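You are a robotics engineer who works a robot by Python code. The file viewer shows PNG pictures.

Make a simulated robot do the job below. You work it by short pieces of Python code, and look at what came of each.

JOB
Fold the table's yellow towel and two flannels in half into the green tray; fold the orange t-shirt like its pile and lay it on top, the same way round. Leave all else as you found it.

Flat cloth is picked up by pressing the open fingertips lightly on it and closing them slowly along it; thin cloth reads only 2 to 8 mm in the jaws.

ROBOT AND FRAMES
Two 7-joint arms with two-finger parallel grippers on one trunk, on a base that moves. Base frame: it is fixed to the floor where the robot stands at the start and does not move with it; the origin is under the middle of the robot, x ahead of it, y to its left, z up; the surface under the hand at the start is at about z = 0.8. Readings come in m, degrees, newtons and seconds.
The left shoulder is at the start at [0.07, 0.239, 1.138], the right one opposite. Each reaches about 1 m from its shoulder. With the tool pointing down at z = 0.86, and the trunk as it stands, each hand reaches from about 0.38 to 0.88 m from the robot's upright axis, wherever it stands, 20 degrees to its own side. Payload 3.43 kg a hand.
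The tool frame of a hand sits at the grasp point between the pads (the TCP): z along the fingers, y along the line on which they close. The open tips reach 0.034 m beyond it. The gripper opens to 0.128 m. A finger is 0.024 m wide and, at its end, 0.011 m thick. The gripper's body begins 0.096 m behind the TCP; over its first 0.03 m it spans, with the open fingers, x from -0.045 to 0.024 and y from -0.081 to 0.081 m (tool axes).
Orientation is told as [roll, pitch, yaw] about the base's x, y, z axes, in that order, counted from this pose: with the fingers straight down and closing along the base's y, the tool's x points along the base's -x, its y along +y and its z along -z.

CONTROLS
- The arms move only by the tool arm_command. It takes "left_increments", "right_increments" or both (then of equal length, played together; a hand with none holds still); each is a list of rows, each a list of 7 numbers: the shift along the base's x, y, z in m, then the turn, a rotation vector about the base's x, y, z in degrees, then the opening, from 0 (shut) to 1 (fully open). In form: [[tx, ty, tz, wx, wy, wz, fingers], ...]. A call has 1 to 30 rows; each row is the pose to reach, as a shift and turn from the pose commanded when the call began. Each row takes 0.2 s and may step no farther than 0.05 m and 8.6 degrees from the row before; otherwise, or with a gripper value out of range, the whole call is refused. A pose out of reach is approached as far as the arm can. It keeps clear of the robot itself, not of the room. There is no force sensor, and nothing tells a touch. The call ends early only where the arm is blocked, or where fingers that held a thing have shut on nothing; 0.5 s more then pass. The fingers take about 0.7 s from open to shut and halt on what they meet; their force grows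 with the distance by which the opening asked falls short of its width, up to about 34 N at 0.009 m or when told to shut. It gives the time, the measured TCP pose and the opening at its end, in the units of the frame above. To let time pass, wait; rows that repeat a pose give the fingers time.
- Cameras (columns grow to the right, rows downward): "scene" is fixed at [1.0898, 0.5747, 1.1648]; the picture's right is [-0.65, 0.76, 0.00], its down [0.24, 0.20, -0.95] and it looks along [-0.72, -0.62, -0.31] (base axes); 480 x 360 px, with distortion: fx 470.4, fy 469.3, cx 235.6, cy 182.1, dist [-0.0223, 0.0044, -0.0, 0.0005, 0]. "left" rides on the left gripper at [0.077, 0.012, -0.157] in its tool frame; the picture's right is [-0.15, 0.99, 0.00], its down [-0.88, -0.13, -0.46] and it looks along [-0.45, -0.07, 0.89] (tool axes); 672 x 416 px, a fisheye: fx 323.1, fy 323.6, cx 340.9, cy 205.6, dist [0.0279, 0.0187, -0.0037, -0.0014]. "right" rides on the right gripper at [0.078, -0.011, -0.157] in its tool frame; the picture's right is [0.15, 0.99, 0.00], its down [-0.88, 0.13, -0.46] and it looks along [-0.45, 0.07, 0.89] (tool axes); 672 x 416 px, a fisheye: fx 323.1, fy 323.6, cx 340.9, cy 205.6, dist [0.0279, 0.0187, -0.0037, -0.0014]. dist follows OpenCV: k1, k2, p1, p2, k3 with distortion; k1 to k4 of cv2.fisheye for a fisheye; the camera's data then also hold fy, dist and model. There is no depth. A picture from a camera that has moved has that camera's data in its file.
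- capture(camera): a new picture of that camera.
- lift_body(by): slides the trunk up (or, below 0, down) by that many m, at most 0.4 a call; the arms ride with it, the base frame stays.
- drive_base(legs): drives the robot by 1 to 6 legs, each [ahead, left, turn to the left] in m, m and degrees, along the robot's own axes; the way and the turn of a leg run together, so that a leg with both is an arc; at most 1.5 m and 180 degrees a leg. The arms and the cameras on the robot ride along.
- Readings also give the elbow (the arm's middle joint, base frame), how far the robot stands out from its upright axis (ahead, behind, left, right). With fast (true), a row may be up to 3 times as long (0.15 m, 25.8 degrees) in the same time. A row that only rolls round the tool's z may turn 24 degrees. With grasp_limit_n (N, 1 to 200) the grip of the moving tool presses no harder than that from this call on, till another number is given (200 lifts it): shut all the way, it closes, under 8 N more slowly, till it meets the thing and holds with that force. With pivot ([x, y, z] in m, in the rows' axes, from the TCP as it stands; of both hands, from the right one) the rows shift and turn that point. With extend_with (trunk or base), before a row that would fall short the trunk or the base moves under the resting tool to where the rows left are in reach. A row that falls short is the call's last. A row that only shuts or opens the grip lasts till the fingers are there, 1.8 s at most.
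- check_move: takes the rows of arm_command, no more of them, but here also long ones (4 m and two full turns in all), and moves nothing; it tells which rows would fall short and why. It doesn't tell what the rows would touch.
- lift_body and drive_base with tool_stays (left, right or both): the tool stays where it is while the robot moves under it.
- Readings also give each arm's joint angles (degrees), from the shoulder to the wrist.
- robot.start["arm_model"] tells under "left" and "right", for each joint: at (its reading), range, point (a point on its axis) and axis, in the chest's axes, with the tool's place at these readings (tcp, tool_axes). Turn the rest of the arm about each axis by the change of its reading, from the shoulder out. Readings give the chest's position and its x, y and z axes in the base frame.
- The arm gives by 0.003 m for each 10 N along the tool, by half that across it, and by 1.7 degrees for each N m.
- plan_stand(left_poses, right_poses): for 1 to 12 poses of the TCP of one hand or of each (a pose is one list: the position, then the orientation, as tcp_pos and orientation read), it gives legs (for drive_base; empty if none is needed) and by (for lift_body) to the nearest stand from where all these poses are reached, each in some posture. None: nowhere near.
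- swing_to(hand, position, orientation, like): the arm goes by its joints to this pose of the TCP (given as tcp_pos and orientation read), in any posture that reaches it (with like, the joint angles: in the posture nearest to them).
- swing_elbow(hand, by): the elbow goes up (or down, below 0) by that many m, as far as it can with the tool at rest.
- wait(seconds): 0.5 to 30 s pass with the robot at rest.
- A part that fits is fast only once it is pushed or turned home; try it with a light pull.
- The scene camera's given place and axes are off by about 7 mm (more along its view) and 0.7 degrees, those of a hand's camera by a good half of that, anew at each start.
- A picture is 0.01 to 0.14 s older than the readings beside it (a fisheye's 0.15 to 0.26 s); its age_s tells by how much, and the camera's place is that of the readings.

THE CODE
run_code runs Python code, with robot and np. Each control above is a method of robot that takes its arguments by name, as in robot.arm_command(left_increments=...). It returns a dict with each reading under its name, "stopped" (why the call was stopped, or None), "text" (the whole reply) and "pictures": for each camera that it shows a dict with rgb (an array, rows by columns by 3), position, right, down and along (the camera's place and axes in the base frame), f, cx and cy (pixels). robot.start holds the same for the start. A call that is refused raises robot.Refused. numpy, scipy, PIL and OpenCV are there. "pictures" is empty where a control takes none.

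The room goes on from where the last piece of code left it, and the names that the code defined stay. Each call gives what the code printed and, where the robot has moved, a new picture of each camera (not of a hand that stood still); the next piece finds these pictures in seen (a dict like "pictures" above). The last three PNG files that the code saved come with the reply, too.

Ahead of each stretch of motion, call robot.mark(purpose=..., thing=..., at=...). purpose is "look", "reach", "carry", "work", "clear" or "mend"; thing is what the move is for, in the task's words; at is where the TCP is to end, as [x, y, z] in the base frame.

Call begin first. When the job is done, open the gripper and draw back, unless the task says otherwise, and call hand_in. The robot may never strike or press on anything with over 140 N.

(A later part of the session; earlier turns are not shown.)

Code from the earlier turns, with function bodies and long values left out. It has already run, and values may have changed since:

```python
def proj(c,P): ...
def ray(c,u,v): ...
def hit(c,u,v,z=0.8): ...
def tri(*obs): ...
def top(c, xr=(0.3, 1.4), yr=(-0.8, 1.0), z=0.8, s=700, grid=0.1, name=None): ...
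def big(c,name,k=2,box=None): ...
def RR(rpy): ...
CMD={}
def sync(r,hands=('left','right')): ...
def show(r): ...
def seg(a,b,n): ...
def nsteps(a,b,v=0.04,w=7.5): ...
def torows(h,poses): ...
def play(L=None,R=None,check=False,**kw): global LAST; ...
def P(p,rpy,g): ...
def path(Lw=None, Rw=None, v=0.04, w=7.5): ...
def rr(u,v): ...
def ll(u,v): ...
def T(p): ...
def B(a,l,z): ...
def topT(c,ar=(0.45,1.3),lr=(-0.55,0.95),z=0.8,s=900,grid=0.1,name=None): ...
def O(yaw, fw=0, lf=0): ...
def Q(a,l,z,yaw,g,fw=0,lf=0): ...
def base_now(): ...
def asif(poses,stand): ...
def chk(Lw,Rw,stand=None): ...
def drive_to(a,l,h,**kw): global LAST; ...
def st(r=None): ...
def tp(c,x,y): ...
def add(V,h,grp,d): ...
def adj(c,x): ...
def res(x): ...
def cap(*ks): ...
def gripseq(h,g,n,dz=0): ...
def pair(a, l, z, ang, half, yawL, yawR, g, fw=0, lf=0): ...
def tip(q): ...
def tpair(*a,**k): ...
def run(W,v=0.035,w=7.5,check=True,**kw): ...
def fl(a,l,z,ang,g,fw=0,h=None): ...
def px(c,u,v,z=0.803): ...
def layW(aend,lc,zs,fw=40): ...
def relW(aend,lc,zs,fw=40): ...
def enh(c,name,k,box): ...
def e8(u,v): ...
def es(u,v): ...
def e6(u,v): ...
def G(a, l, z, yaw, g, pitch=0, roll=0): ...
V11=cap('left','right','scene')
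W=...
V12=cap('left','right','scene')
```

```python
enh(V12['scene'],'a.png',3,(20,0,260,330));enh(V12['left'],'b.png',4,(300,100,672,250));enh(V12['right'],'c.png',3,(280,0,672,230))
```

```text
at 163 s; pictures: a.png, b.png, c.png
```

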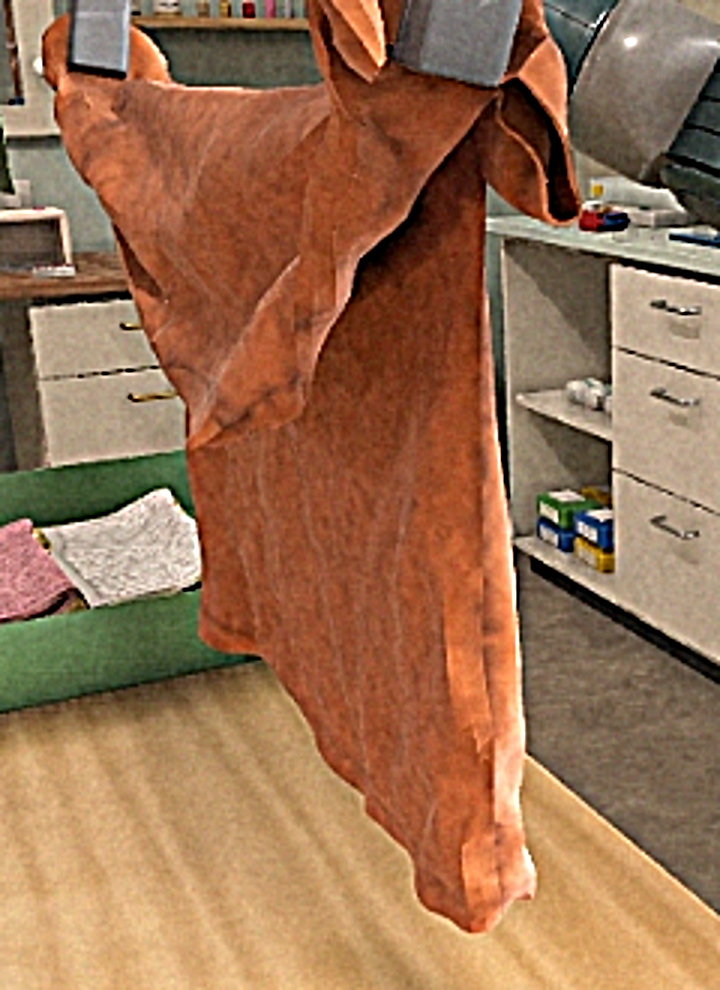

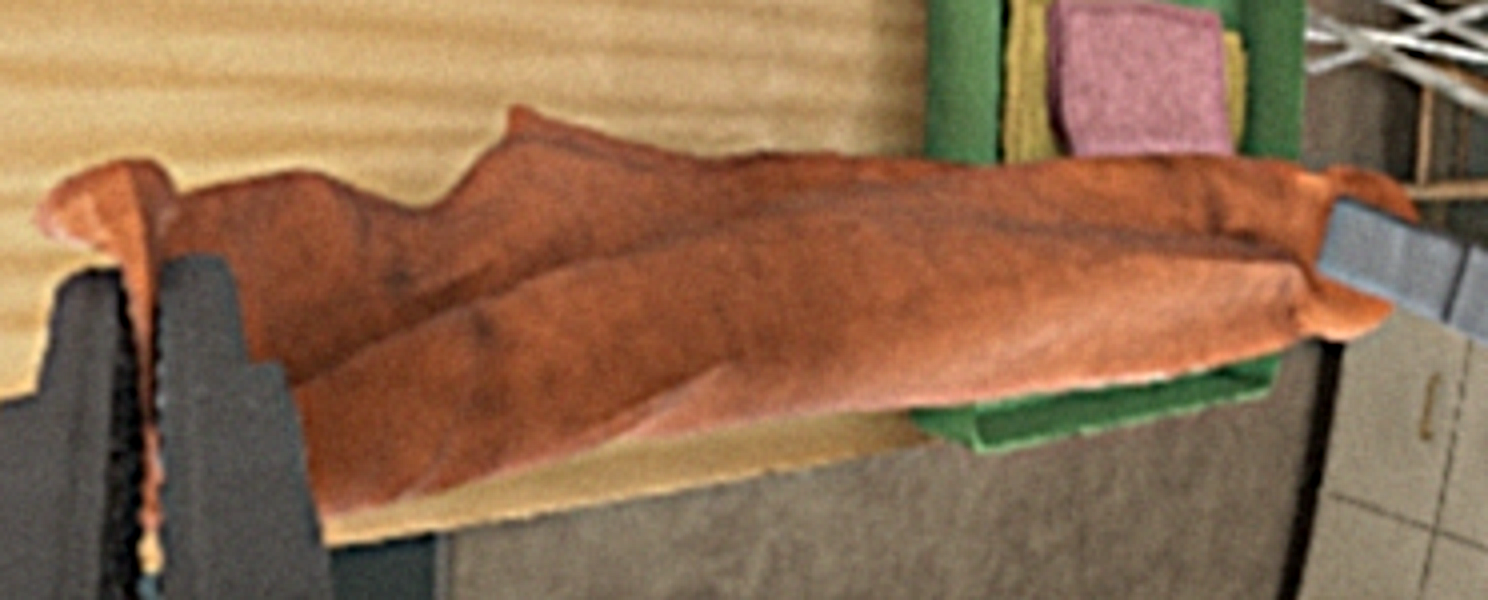

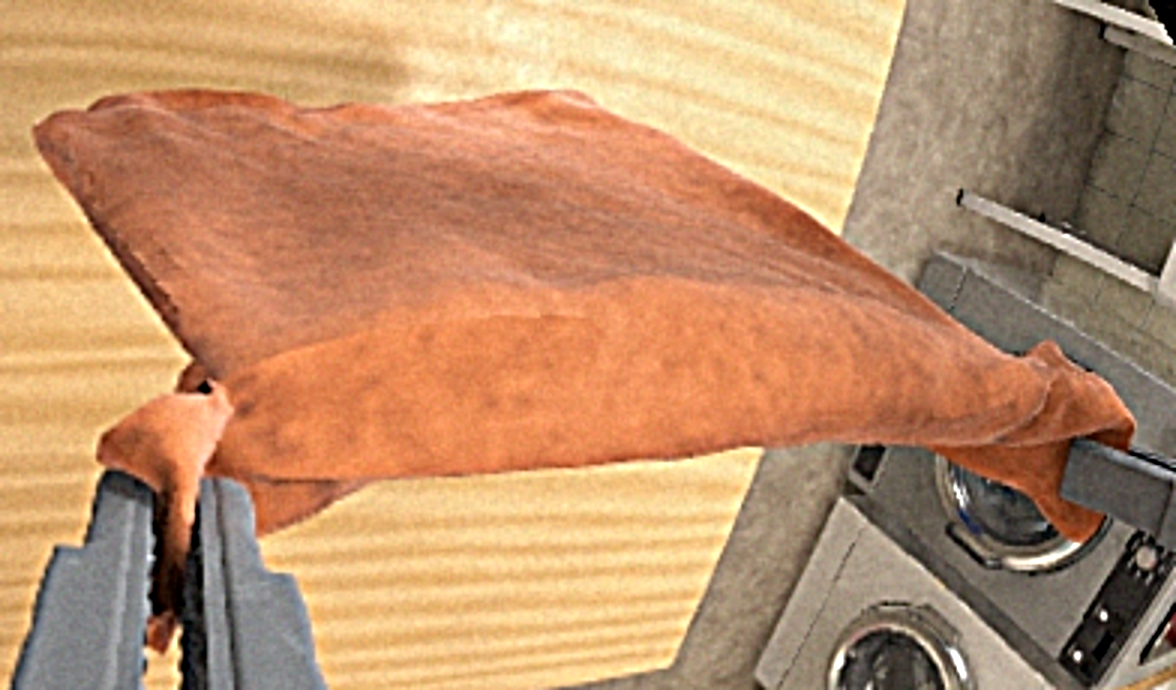

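```python
s_,l_,r_=V12['scene'],V12['left'],V12['right']
for k,o in {'hemR':((s_,87,213),(r_,292,43)),'hemL':((s_,188,302),(r_,476,33)),'collar':((s_,84,148),(l_,429,126))}.items():
    p,e=tri(*o);print(k,T(p).round(3),np.round(e,4))
for h in('left','right'):
    p,rq,g=CMD[h];t=p+rq.apply([0,0,-0.034]);print(h,T(t),proj(s_,t))
def hit_a(c,u,v,a):
    d=T(ray(c,u,v));p=T(c['position']);return (p+d*(a-p[0])/d[0]).round(3)
print(hit_a(s_,120,139,0.75),hit_a(s_,84,148,0.76))
```

```text
hemR [0.706 0.201 0.897] [0.0031 0.0031]
hemL [0.677 0.493 0.893] [0.0047 0.0047]
collar [0.757 0.426 1.053] [0.0006 0.0006]
left [0.73  0.565 1.18 ] [158.07962688   3.81037444]
right [0.73  0.195 1.18 ] [49.11107515 15.76501302]
[0.75  0.523 1.081] [0.76  0.443 1.057]
at 163 s; pictures: none, as the robot has not moved
```

```python
def SP(a,c,z,half,fw=0,lean=15,g=0,yo=5):
    return (tip(Q(a,c+half,z,-180+yo,g,fw,-lean)),tip(Q(a,c-half,z,-yo,g,fw,lean)))
c0=0.335
W=[SP(0.745,c0+0.01,1.105,0.187,10),SP(0.80,c0,1.06,0.187,6),SP(0.92,c0,0.985,0.187,4),SP(1.0,c0,0.945,0.187,8),SP(0.995,c0,0.925,0.187,8)]
r=run(W,v=[0.03,0.03,0.035,0.03,0.02])
```

```text
every row is in reach
left T [0.99   0.5324 0.9578] cmd [0.9903 0.5307 0.9575] [  15.8    6.4 -173.3] gap 0.0047 j [93.9, 31.5, -89.8, 63.6, 100.4, -78.5, -142.9]
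right T [0.9903 0.1401 0.9581] cmd [0.9903 0.1393 0.9575] [15.7 -6.3 -6.8] gap 0.007 j [96.2, 27.3, -94.4, 64.6, -77.4, 75.3, -137.5]
t 171.2 None
at 171 s; pictures: scene, right, left
```

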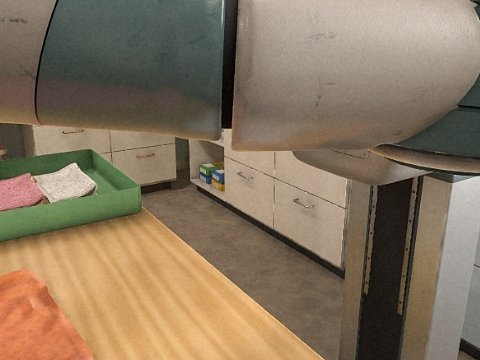

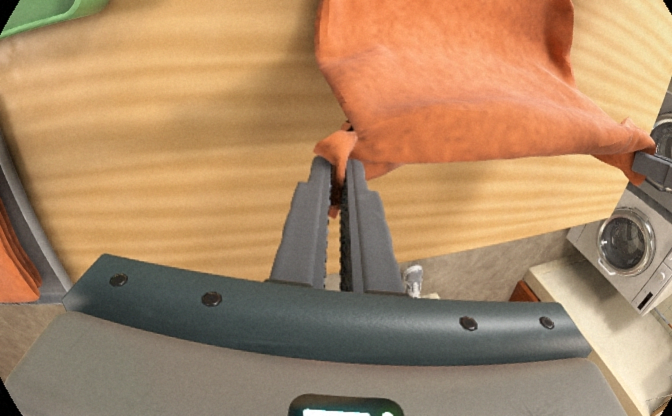

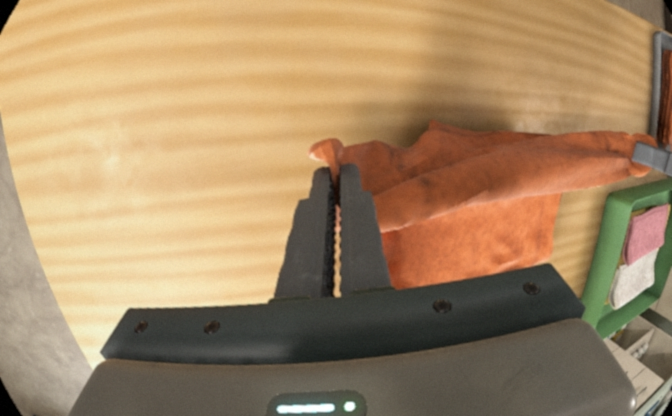

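```python
W=[SP(0.968,c0,0.895,0.187,10),SP(0.925,c0,0.852,0.186,12),SP(0.892,c0,0.824,0.185,12,12)]
r=run(W,v=[0.018,0.02,0.018])
```

```text
every row is in reach
left T [0.8846 0.5286 0.8566] cmd [0.8849 0.5269 0.8565] [  13.3   10.5 -172.7] gap 0.0047 j [88.2, 43.7, -95.1, 95.6, 85.7, -66.9, -121.6]
right T [0.8848 0.1434 0.8565] cmd [0.8849 0.1431 0.8565] [ 13.3 -10.3  -7.6] gap 0.007 j [92.7, 37.8, -102.1, 96.0, -93.3, 62.9, -114.0]
t 177.2 None
at 177 s; pictures: scene, right, left
```

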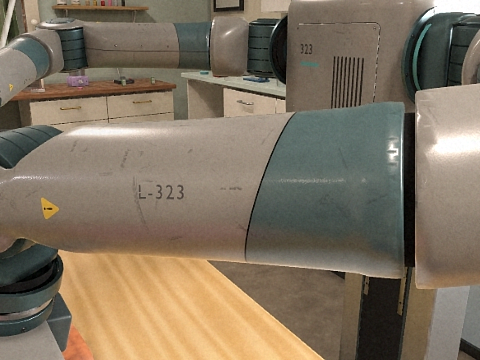

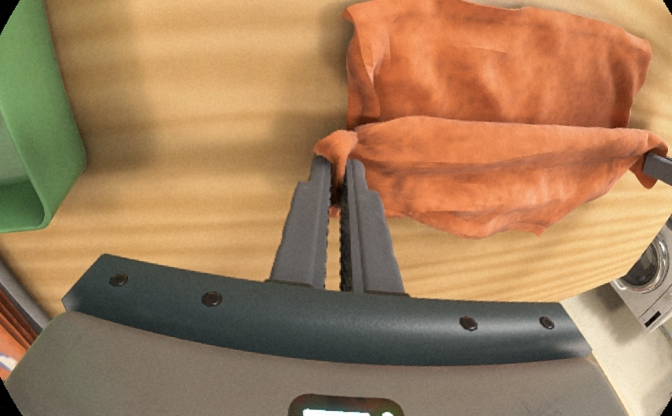

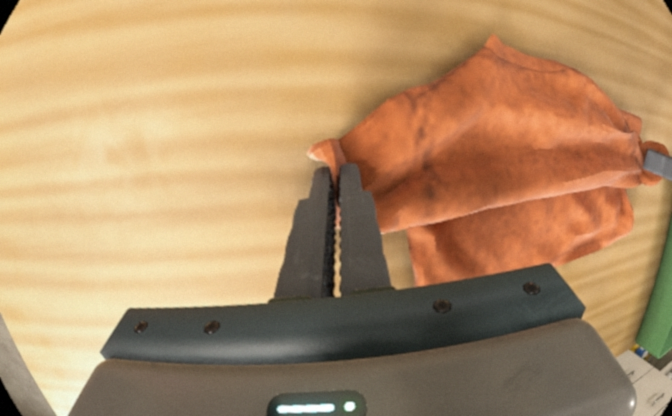

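```python
robot.mark(purpose='reach',thing='orange t-shirt',at=B(0.75,0.47,1.0).tolist())
W=[SP(0.892,c0,0.826,0.192,12,14,0.2),SP(0.888,c0,0.85,0.222,10,16,0.3),SP(0.87,c0,0.92,0.21,6,10,0.4),(tip(Q(0.86,0.46,1.03,-180,0.45,8,0)),tip(Q(0.72,0.20,1.03,0,0.45,0,0)))]
r=run(W,v=[0.003,0.015,0.035,0.04])
V13=cap('left','right','scene');topT(V13['left'],(0.55,1.1),(0.05,0.65),z=0.81,s=1700,grid=0.05,name='a.png');topT(V13['right'],(0.55,1.1),(0.05,0.65),z=0.81,s=1700,grid=0.05,name='b.png')
```

```text
every row is in reach
left T [0.8545 0.4616 1.0639] cmd [0.8553 0.46   1.0637] [ -0.2   7.8 180. ] gap 0.0578 j [108.6, 31.1, -93.1, 92.8, 99.1, -92.1, -118.7]
right T [0.7197 0.2007 1.0645] cmd [0.72  0.2   1.064] [0.1 0.2 0. ] gap 0.058 j [115.2, 31.0, -96.3, 110.9, -67.4, 88.7, -101.2]
t 181.2 None
at 181 s; pictures: scene, right, left, a.png, b.png
```

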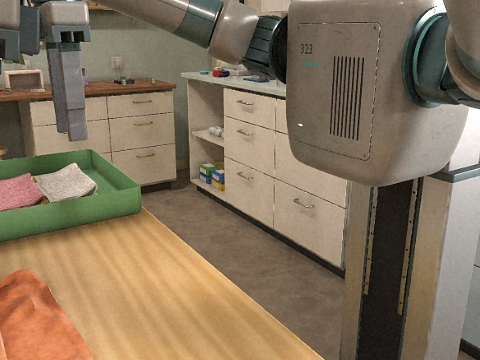

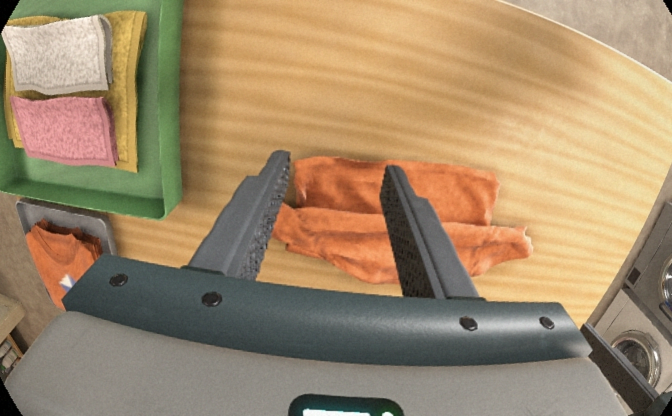

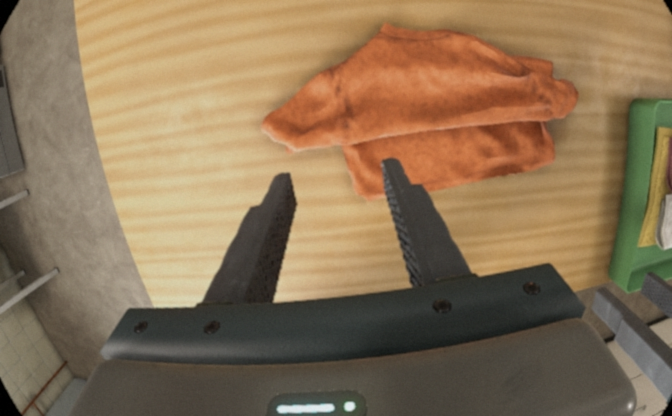

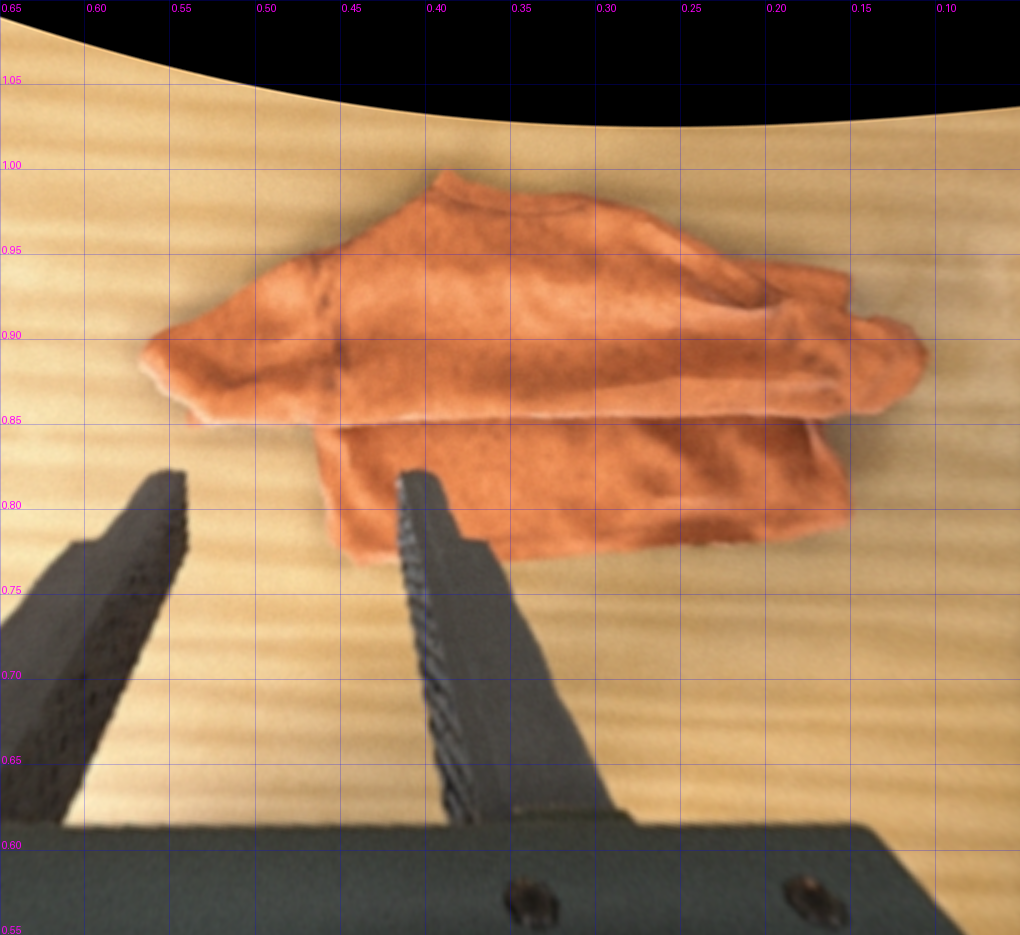

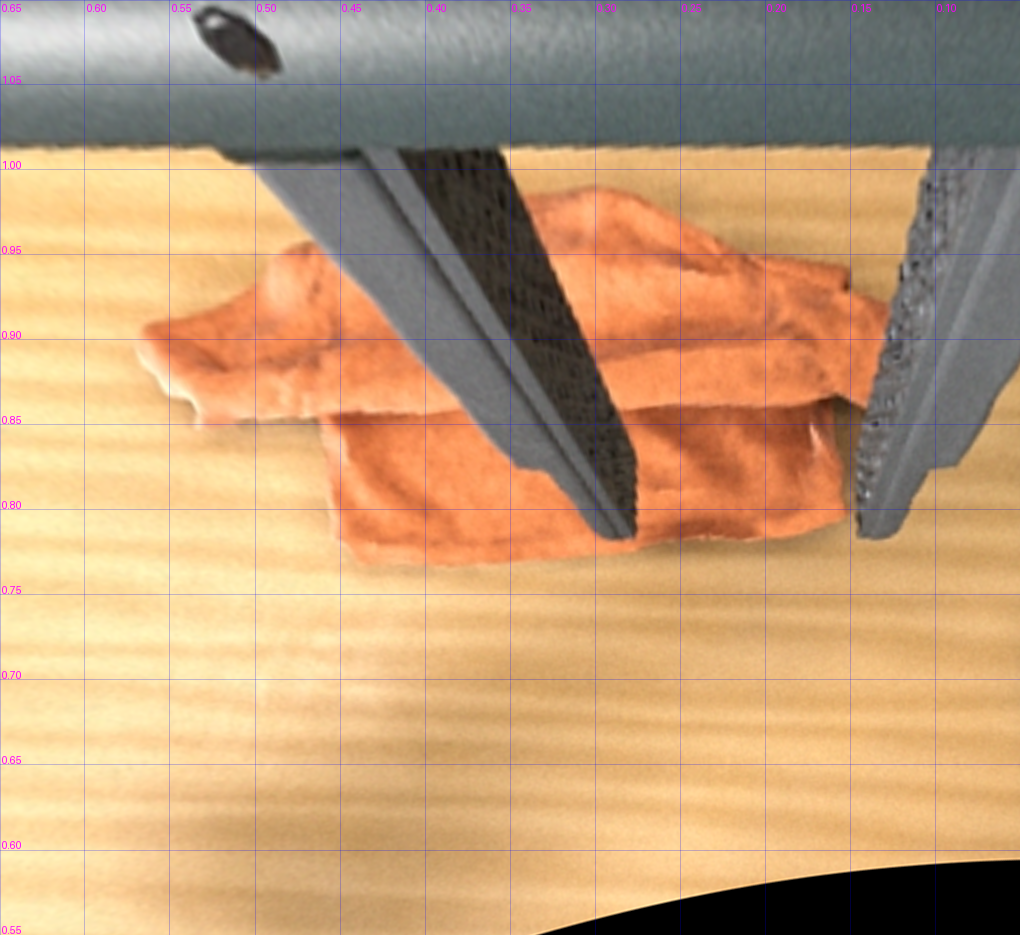

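```python
gl=lambda z,g:G(0.788,0.428,z,-88,g); gr=lambda z,g:G(0.803,0.177,z,-84,g)
W=[(gl(0.87,0.39),gr(0.87,0.39)),(gl(0.82,0.39),gr(0.82,0.39)),(gl(0.8015,0.39),gr(0.8015,0.39))]
def HP(a,c,z,ang=0,fw=0,g=0,h=0.127): return tpair(a,c,z,ang,h,-90-ang,-90-ang,g,fw)
Wpull=[HP(0.775,0.305,0.84,-3),HP(0.735,0.315,0.90,-2),HP(0.685,0.33,0.985,0),HP(0.635,0.335,0.93,0,5),HP(0.605,0.335,0.865,0,8),HP(0.595,0.335,0.82,0,10)]
chk([w[0] for w in W+Wpull],[w[1] for w in W+Wpull])
r=run(W,v=[0.035,0.02,0.007],w=8.4)
```

```text
left hand would fall short: row 9 (row 9: joint 4 at its end (1 is at the shoulder); short by 0.047 m and 2.0 degrees; the last pose is in reach with the trunk moved by 0.1 m; with extend_with the robot looks for a place from which the rows are in reach)
every row is in reach
left T [0.7874 0.4295 0.8366] cmd [0.788  0.428  0.8355] [  0.   -0.1 -88. ] gap 0.0517 j [93.7, 29.8, -105.1, 103.3, 89.9, -76.2, -15.2]
right T [0.8021 0.1778 0.837 ] cmd [0.803  0.177  0.8355] [  0.1   0.  -83.9] gap 0.049 j [100.5, 28.0, -115.2, 101.0, -84.6, 68.4, -25.9]
t 185.2 None
at 185 s; pictures: scene, right, left
```

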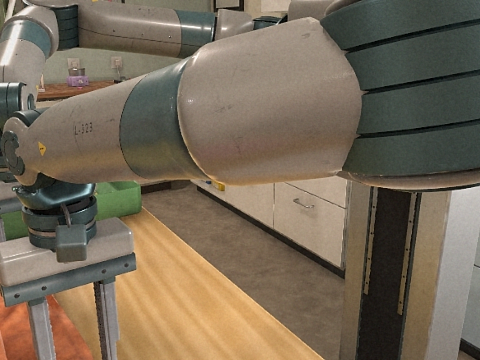

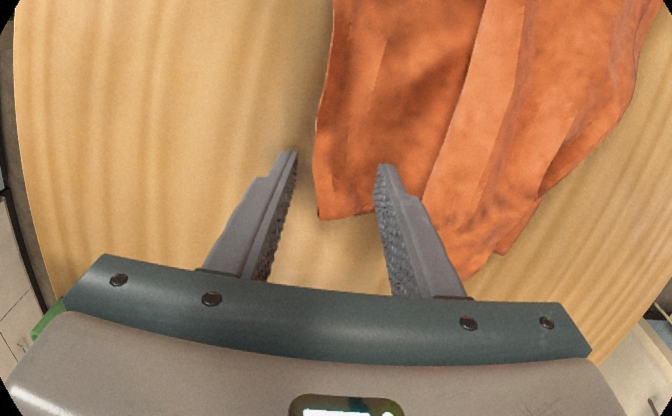

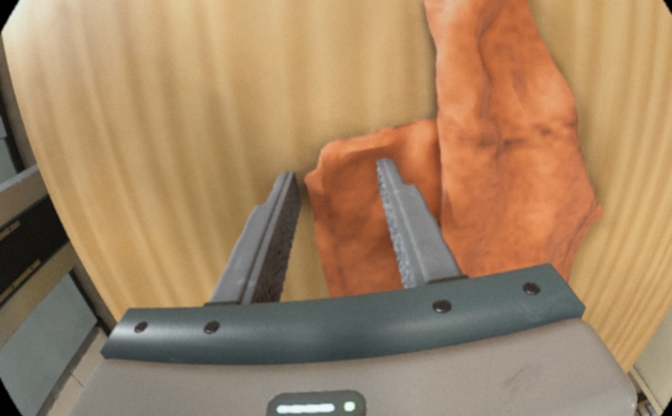

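```python
robot.mark(purpose='work',thing='orange t-shirt',at=B(0.595,0.46,0.854).tolist())
r=play(gripseq('left',0,5,0.0),gripseq('right',0,5,0.0));st()
Wpull=[HP(0.775,0.305,0.84,-3),HP(0.735,0.315,0.90,-2),HP(0.685,0.33,0.985,0),HP(0.635,0.335,0.93,0,0),HP(0.605,0.335,0.865,0,0),HP(0.595,0.335,0.82,0,0)]
chk([w[0] for w in Wpull],[w[1] for w in Wpull])
```

```text
left T [0.7869 0.4293 0.8366] cmd [0.788  0.428  0.8355] [  0.1   0.  -88.1] gap 0.004 j [93.8, 29.8, -105.1, 103.4, 89.8, -76.3, -15.1]
right T [0.8028 0.1772 0.8369] cmd [0.803  0.177  0.8355] [  0.1   0.2 -83.9] gap 0.004 j [100.4, 28.2, -115.1, 100.8, -84.5, 68.3, -26.2]
t 191.9 None
every row is in reach
at 192 s; pictures: scene, right, left
```

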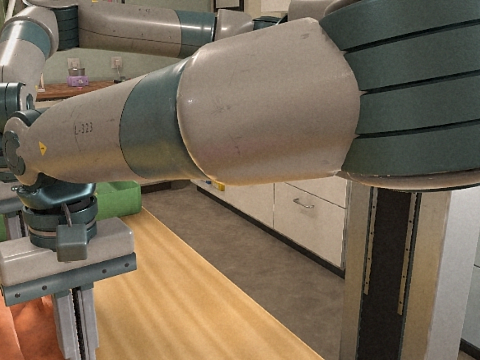

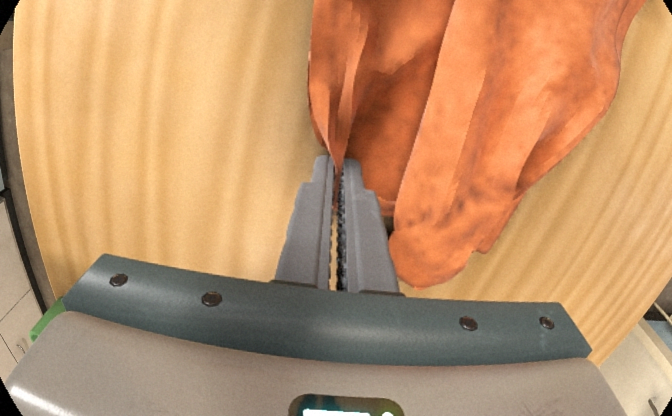

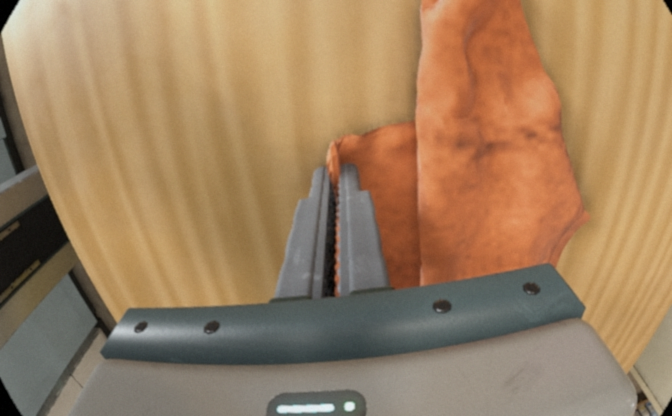

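```python
W=[HP(0.79,0.305,0.86,-3),HP(0.775,0.315,0.93,-2),HP(0.745,0.33,1.01,0)]
r=run(W,v=[0.02,0.025,0.025])
V=cap('left','right');topT(V['left'],(0.55,1.1),(0.05,0.65),z=0.81,s=1400,grid=0.05,name='a.png')
```

```text
every row is in reach
left T [0.7448 0.4585 1.044 ] cmd [0.745 0.457 1.044] [ -0.4   0.1 -90. ] gap 0.004 j [111.4, 35.6, -95.9, 109.2, 108.7, -90.8, -17.4]
right T [0.7451 0.2037 1.0448] cmd [0.745 0.203 1.044] [  0.1   0.  -89.9] gap 0.004 j [118.6, 28.8, -105.4, 107.7, -66.8, 82.0, -15.9]
t 194.5 None
at 195 s; pictures: scene, right, left, a.png
```

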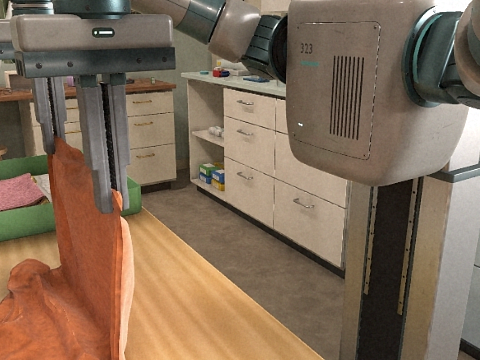

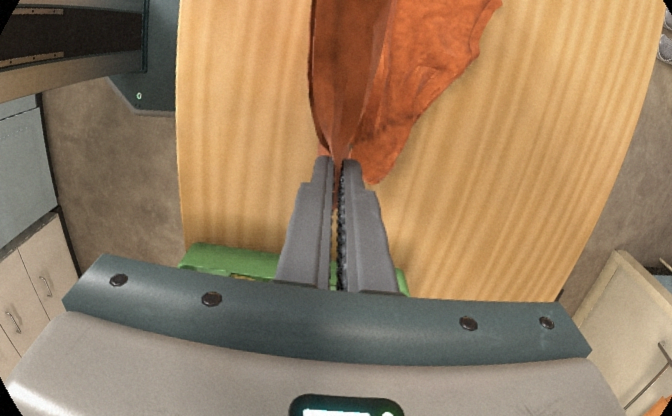

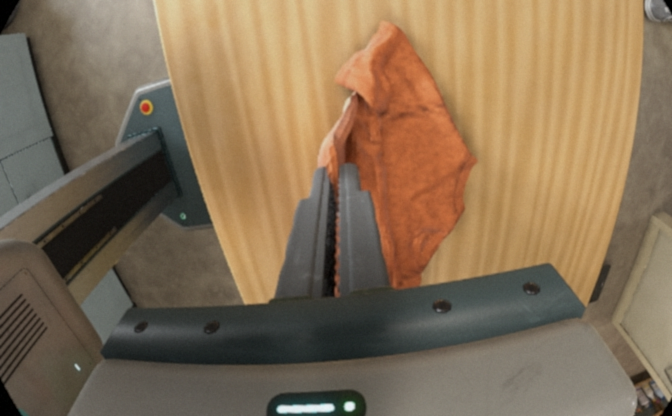

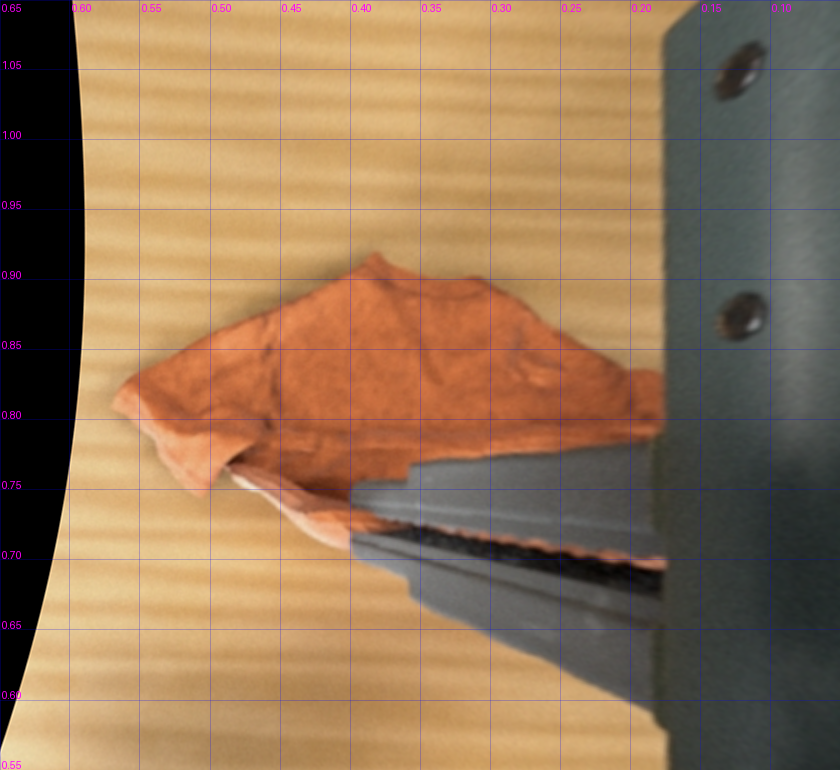

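```python
W=[HP(0.675,0.333,0.94,0,-3),HP(0.612,0.335,0.868,0,-6),HP(0.578,0.335,0.82,0,-7)]
Wrel=[HP(0.578,0.335,0.822,0,-7,0.2),HP(0.553,0.335,0.842,0,-12,0.22),HP(0.58,0.335,0.92,0,-8,0.4)]
L,R=path([w[0] for w in W+Wrel],[w[1] for w in W+Wrel],v=0.02);c=play(L,R,check=True)
if 'every row' in c['text']: r=run(W,v=[0.028,0.025,0.018])
```

```text
every row is in reach
every row is in reach
left T [0.5818 0.464  0.8543] cmd [0.5821 0.462  0.8537] [ -7.1   0.  -90.2] gap 0.004 j [95.3, 39.3, -105.8, 137.0, 90.6, -77.7, 5.9]
right T [0.5822 0.2088 0.8543] cmd [0.5821 0.208  0.8537] [ -6.9  -0.1 -89.9] gap 0.004 j [105.0, 26.4, -116.6, 134.2, -86.8, 65.0, 12.6]
t 199.0 None
at 199 s; pictures: scene, right, left
```

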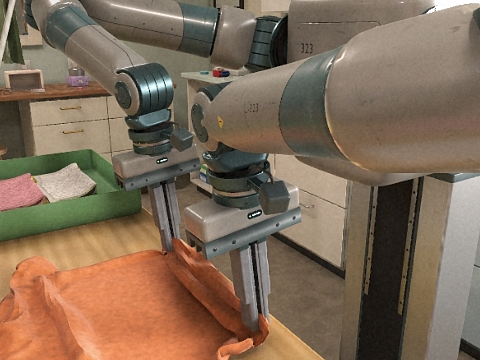

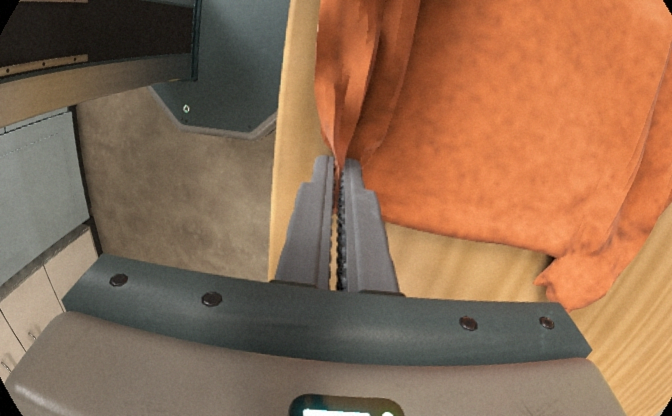

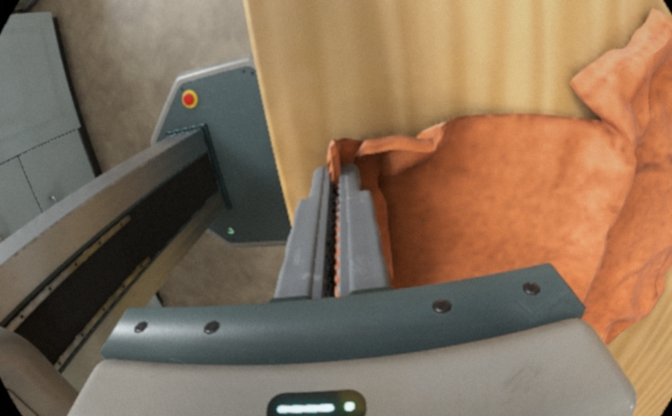

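```python
robot.mark(purpose='reach',thing='orange t-shirt',at=B(0.84,0.47,1.03).tolist())
W=Wrel+[(tip(Q(0.76,0.50,1.02,-90,0.6)),tip(Q(0.80,0.24,1.0,-90,0.6)))]
r=run(W,v=[0.001,0.012,0.03,0.04])
V14=cap('left','right','scene');topT(V14['left'],(0.5,1.0),(0.05,0.65),z=0.81,s=1700,grid=0.05,name='a.png');topT(V14['right'],(0.5,1.0),(0.05,0.65),z=0.81,s=1700,grid=0.05,name='b.png')
```

```text
every row is in reach
left T [0.7604 0.5018 1.053 ] cmd [0.76  0.5   1.054] [ -0.2  -0.1 -90.1] gap 0.077 j [111.7, 39.9, -95.9, 107.0, 108.3, -92.9, -23.7]
right T [0.8006 0.241  1.0339] cmd [0.8   0.24  1.034] [ -0.1  -0.2 -89.9] gap 0.077 j [115.2, 21.6, -106.0, 95.0, -67.3, 82.5, -21.4]
t 203.2 None
at 203 s; pictures: scene, right, left, a.png, b.png
```

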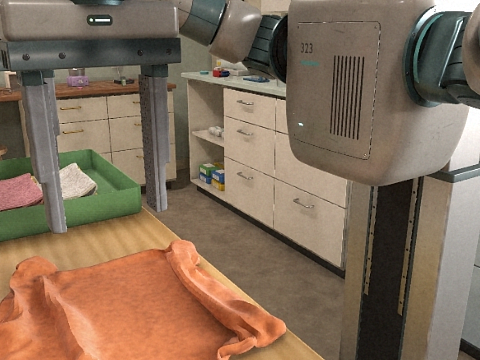

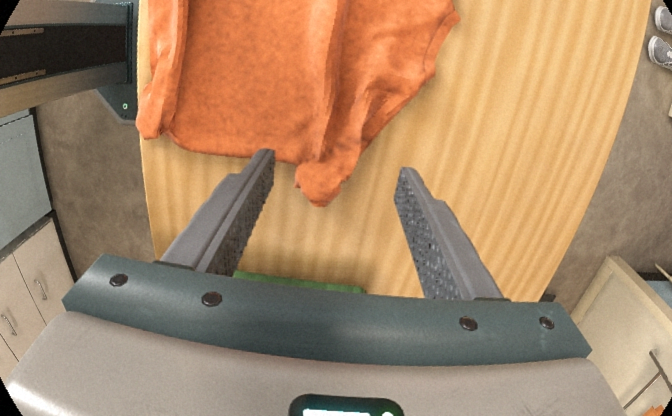

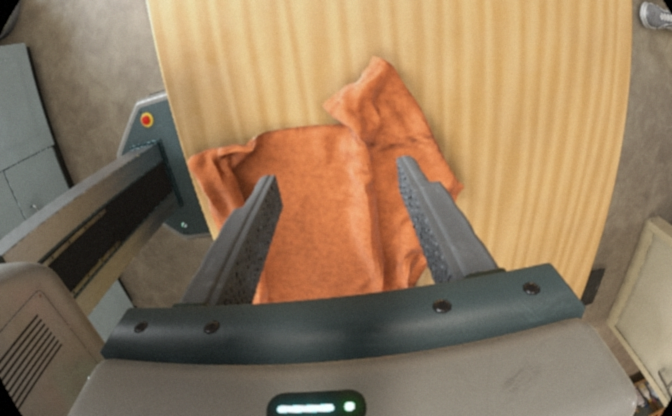

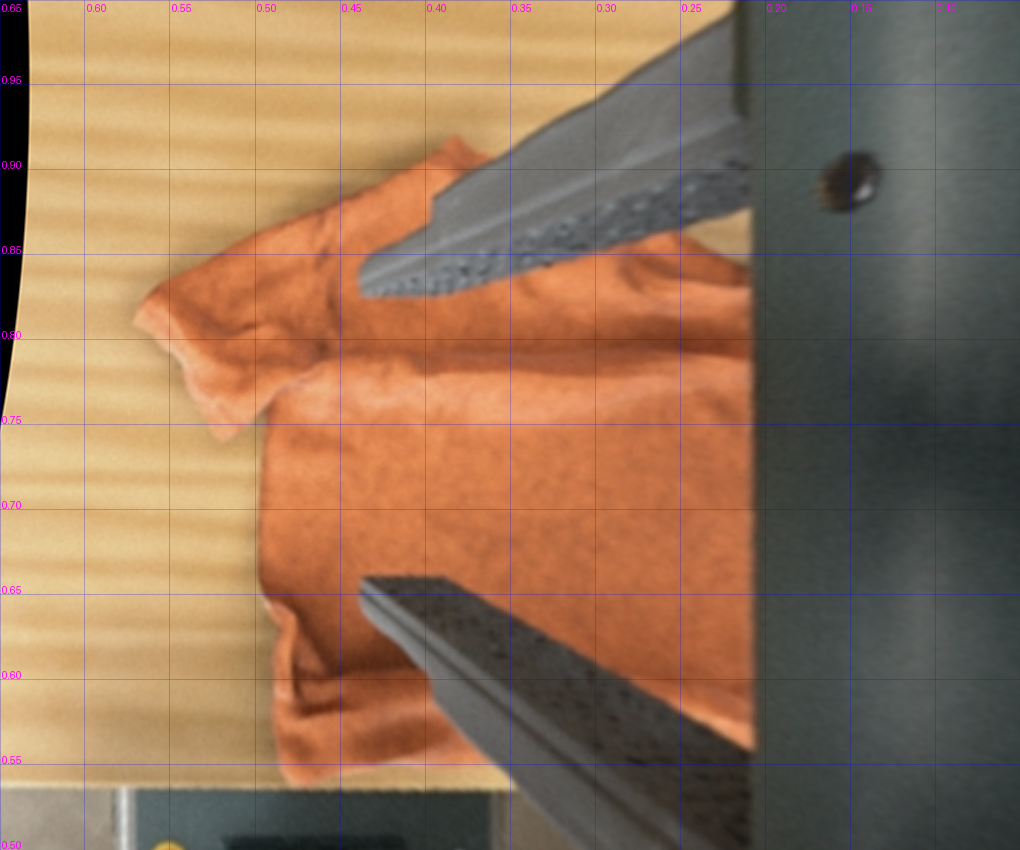

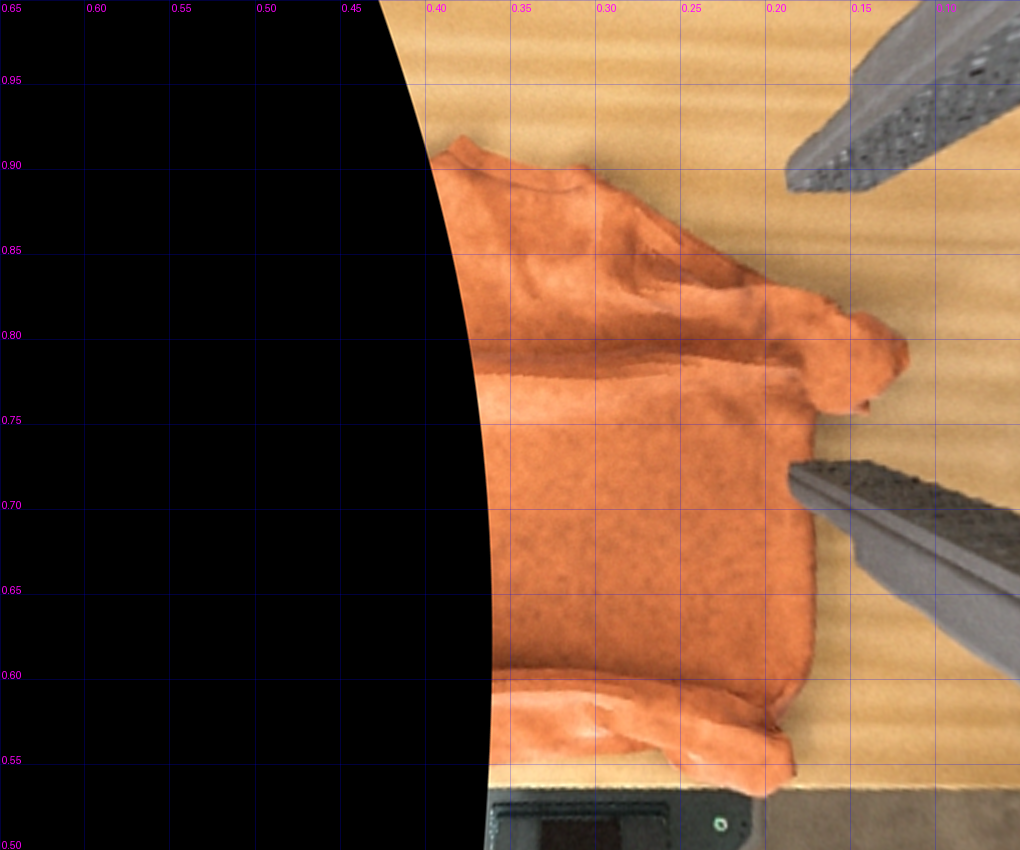

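```python
def avg(k,n=6):
    cs=[cap(k)[k] for _ in range(n)];c=dict(cs[0]);c['rgb']=np.mean([x['rgb'].astype(float) for x in cs],0).round().astype(np.uint8);return c
ra=avg('right');enh(ra,'a.png',5,(270,0,480,220));sa=avg('scene');enh(sa,'b.png',4,(0,225,300,360))
```

```text
at 203 s; pictures: a.png, b.png
```

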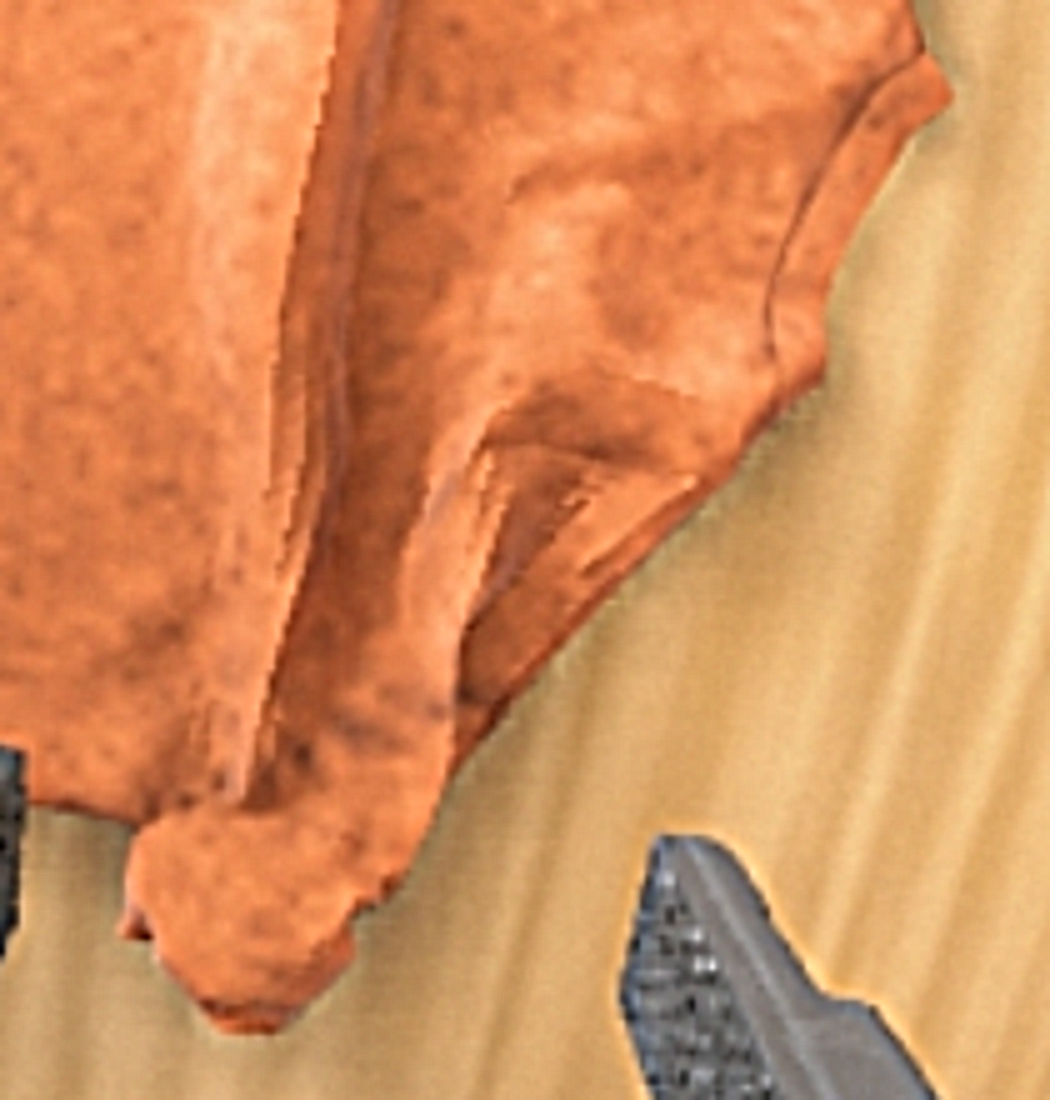

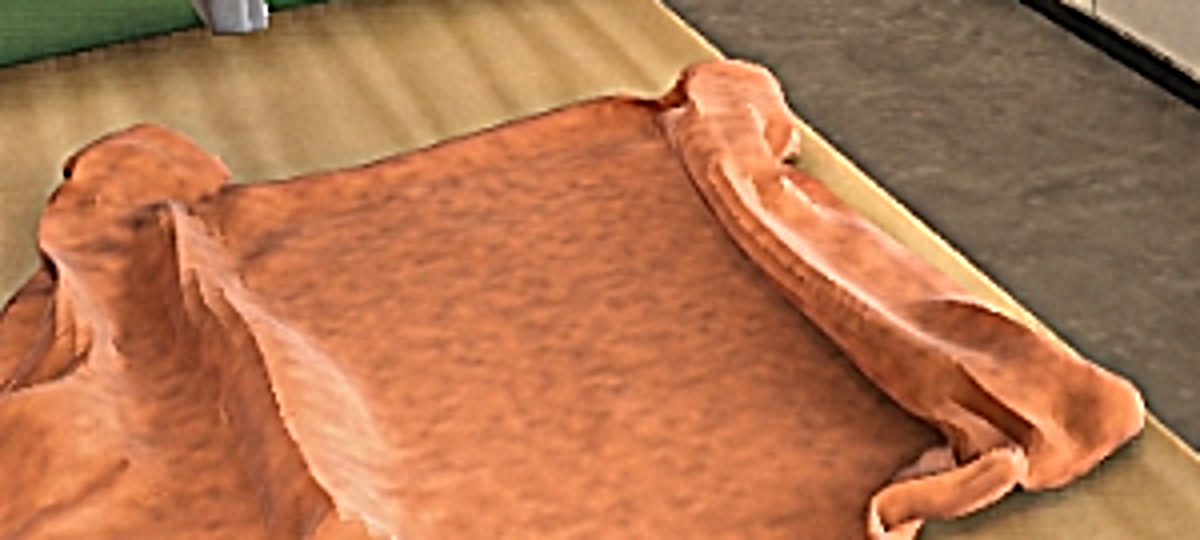

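```python
gl=lambda z,g:G(0.871,0.454,z,-63,g); gr=lambda z,g:G(0.856,0.245,z,-123,g)
W=[(gl(0.86,0.32),gr(0.86,0.28)),(gl(0.82,0.32),gr(0.82,0.28)),(gl(0.8012,0.32),gr(0.8012,0.28))]
r=run(W,v=[0.035,0.02,0.007],w=8.4)
```

```text
every row is in reach
left T [0.8705 0.4548 0.8363] cmd [0.871  0.454  0.8352] [ -0.1   0.1 -63.2] gap 0.041 j [93.1, 27.0, -105.1, 85.6, 93.8, -76.5, -5.6]
right T [0.8565 0.2457 0.8372] cmd [0.856  0.245  0.8352] [ 1.00e-01 -1.00e-01 -1.23e+02] gap 0.036 j [100.3, 16.0, -117.1, 84.8, -77.3, 67.3, 7.2]
t 206.0 None
at 206 s; pictures: scene, right, left
```

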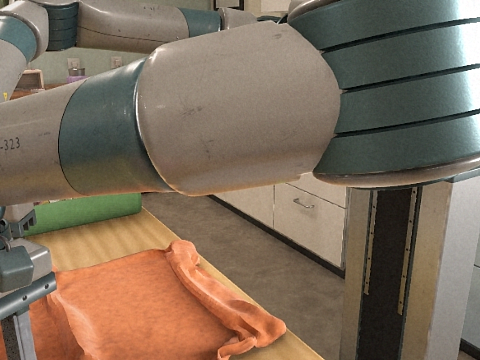

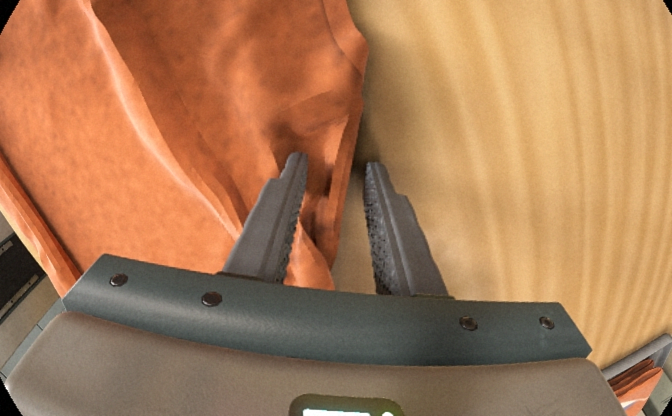

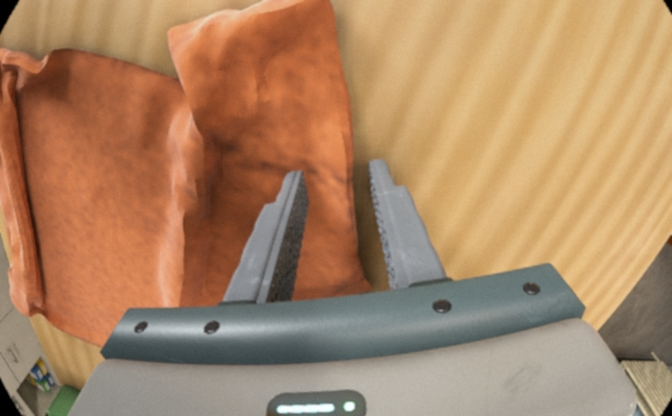

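```python
robot.mark(purpose='work',thing='orange t-shirt',at=B(0.955,0.455,0.85).tolist())
r=play(gripseq('left',0,4,0.0),gripseq('right',0,4,0.0));st()
if min(r['left_finger_gap'],r['right_finger_gap'])>0.0015:
    W=[(G(0.868,0.455,0.85,-65,0),G(0.864,0.238,0.85,-120,0)),(G(0.845,0.452,0.97,-72,0),G(0.848,0.227,0.97,-108,0))]
    r=run(W,v=[0.018,0.028])
```

```text
left T [0.8706 0.4548 0.8364] cmd [0.871  0.454  0.8352] [ -0.1   0.1 -62.8] gap 0.0032 j [93.0, 27.0, -105.0, 85.6, 93.7, -76.6, -5.2]
right T [0.8562 0.2457 0.8371] cmd [0.856  0.245  0.8352] [  -0.2    0.2 -123. ] gap 0.0035 j [100.2, 16.3, -116.9, 84.9, -77.2, 67.1, 7.0]
t 212.8 None
every row is in reach
left T [0.8448 0.4533 1.0037] cmd [0.845 0.452 1.004] [ -0.2  -0.3 -71.8] gap 0.0032 j [106.5, 29.4, -99.4, 90.7, 104.3, -88.3, -12.1]
right T [0.8482 0.2278 1.0041] cmd [0.848 0.227 1.004] [   0.    -0.2 -108.2] gap 0.0035 j [112.8, 20.1, -109.7, 86.8, -68.0, 80.5, -10.4]
t 215.5 None
at 216 s; pictures: scene, right, left
```

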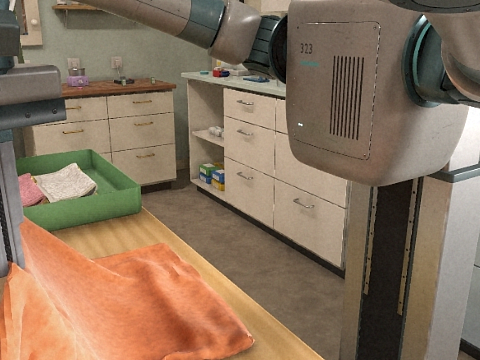

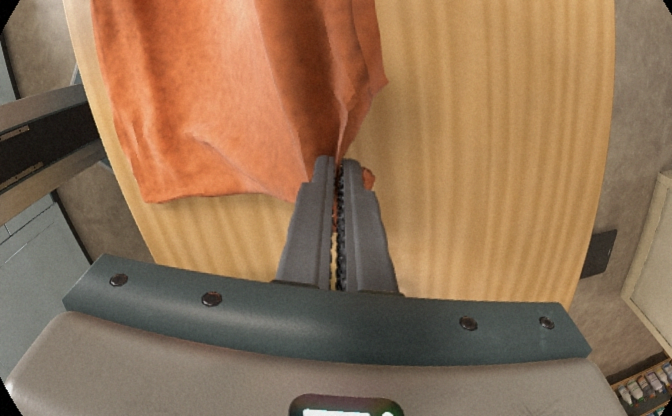

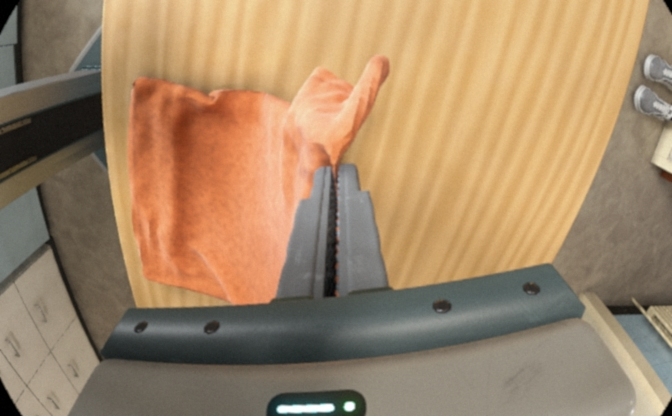

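```python
W=[(G(0.905,0.452,0.915,-70,0),G(0.908,0.226,0.915,-110,0)),(G(0.955,0.452,0.85,-68,0),G(0.958,0.226,0.85,-112,0)),(G(0.972,0.452,0.82,-68,0),G(0.975,0.226,0.82,-112,0))]
r=run(W,v=[0.028,0.025,0.015])
```

```text
every row is in reach
left T [0.9722 0.453  0.853 ] cmd [0.972 0.452 0.854] [  0.1   0.  -67.9] gap 0.0032 j [91.3, 16.6, -101.7, 57.0, 97.0, -80.9, -28.4]
right T [0.9752 0.227  0.854 ] cmd [0.975 0.226 0.854] [ 1.000e-01 -3.000e-01 -1.121e+02] gap 0.0035 j [94.9, 8.2, -111.8, 51.4, -73.1, 76.8, -27.3]
t 219.0 None
at 219 s; pictures: scene, right, left
```

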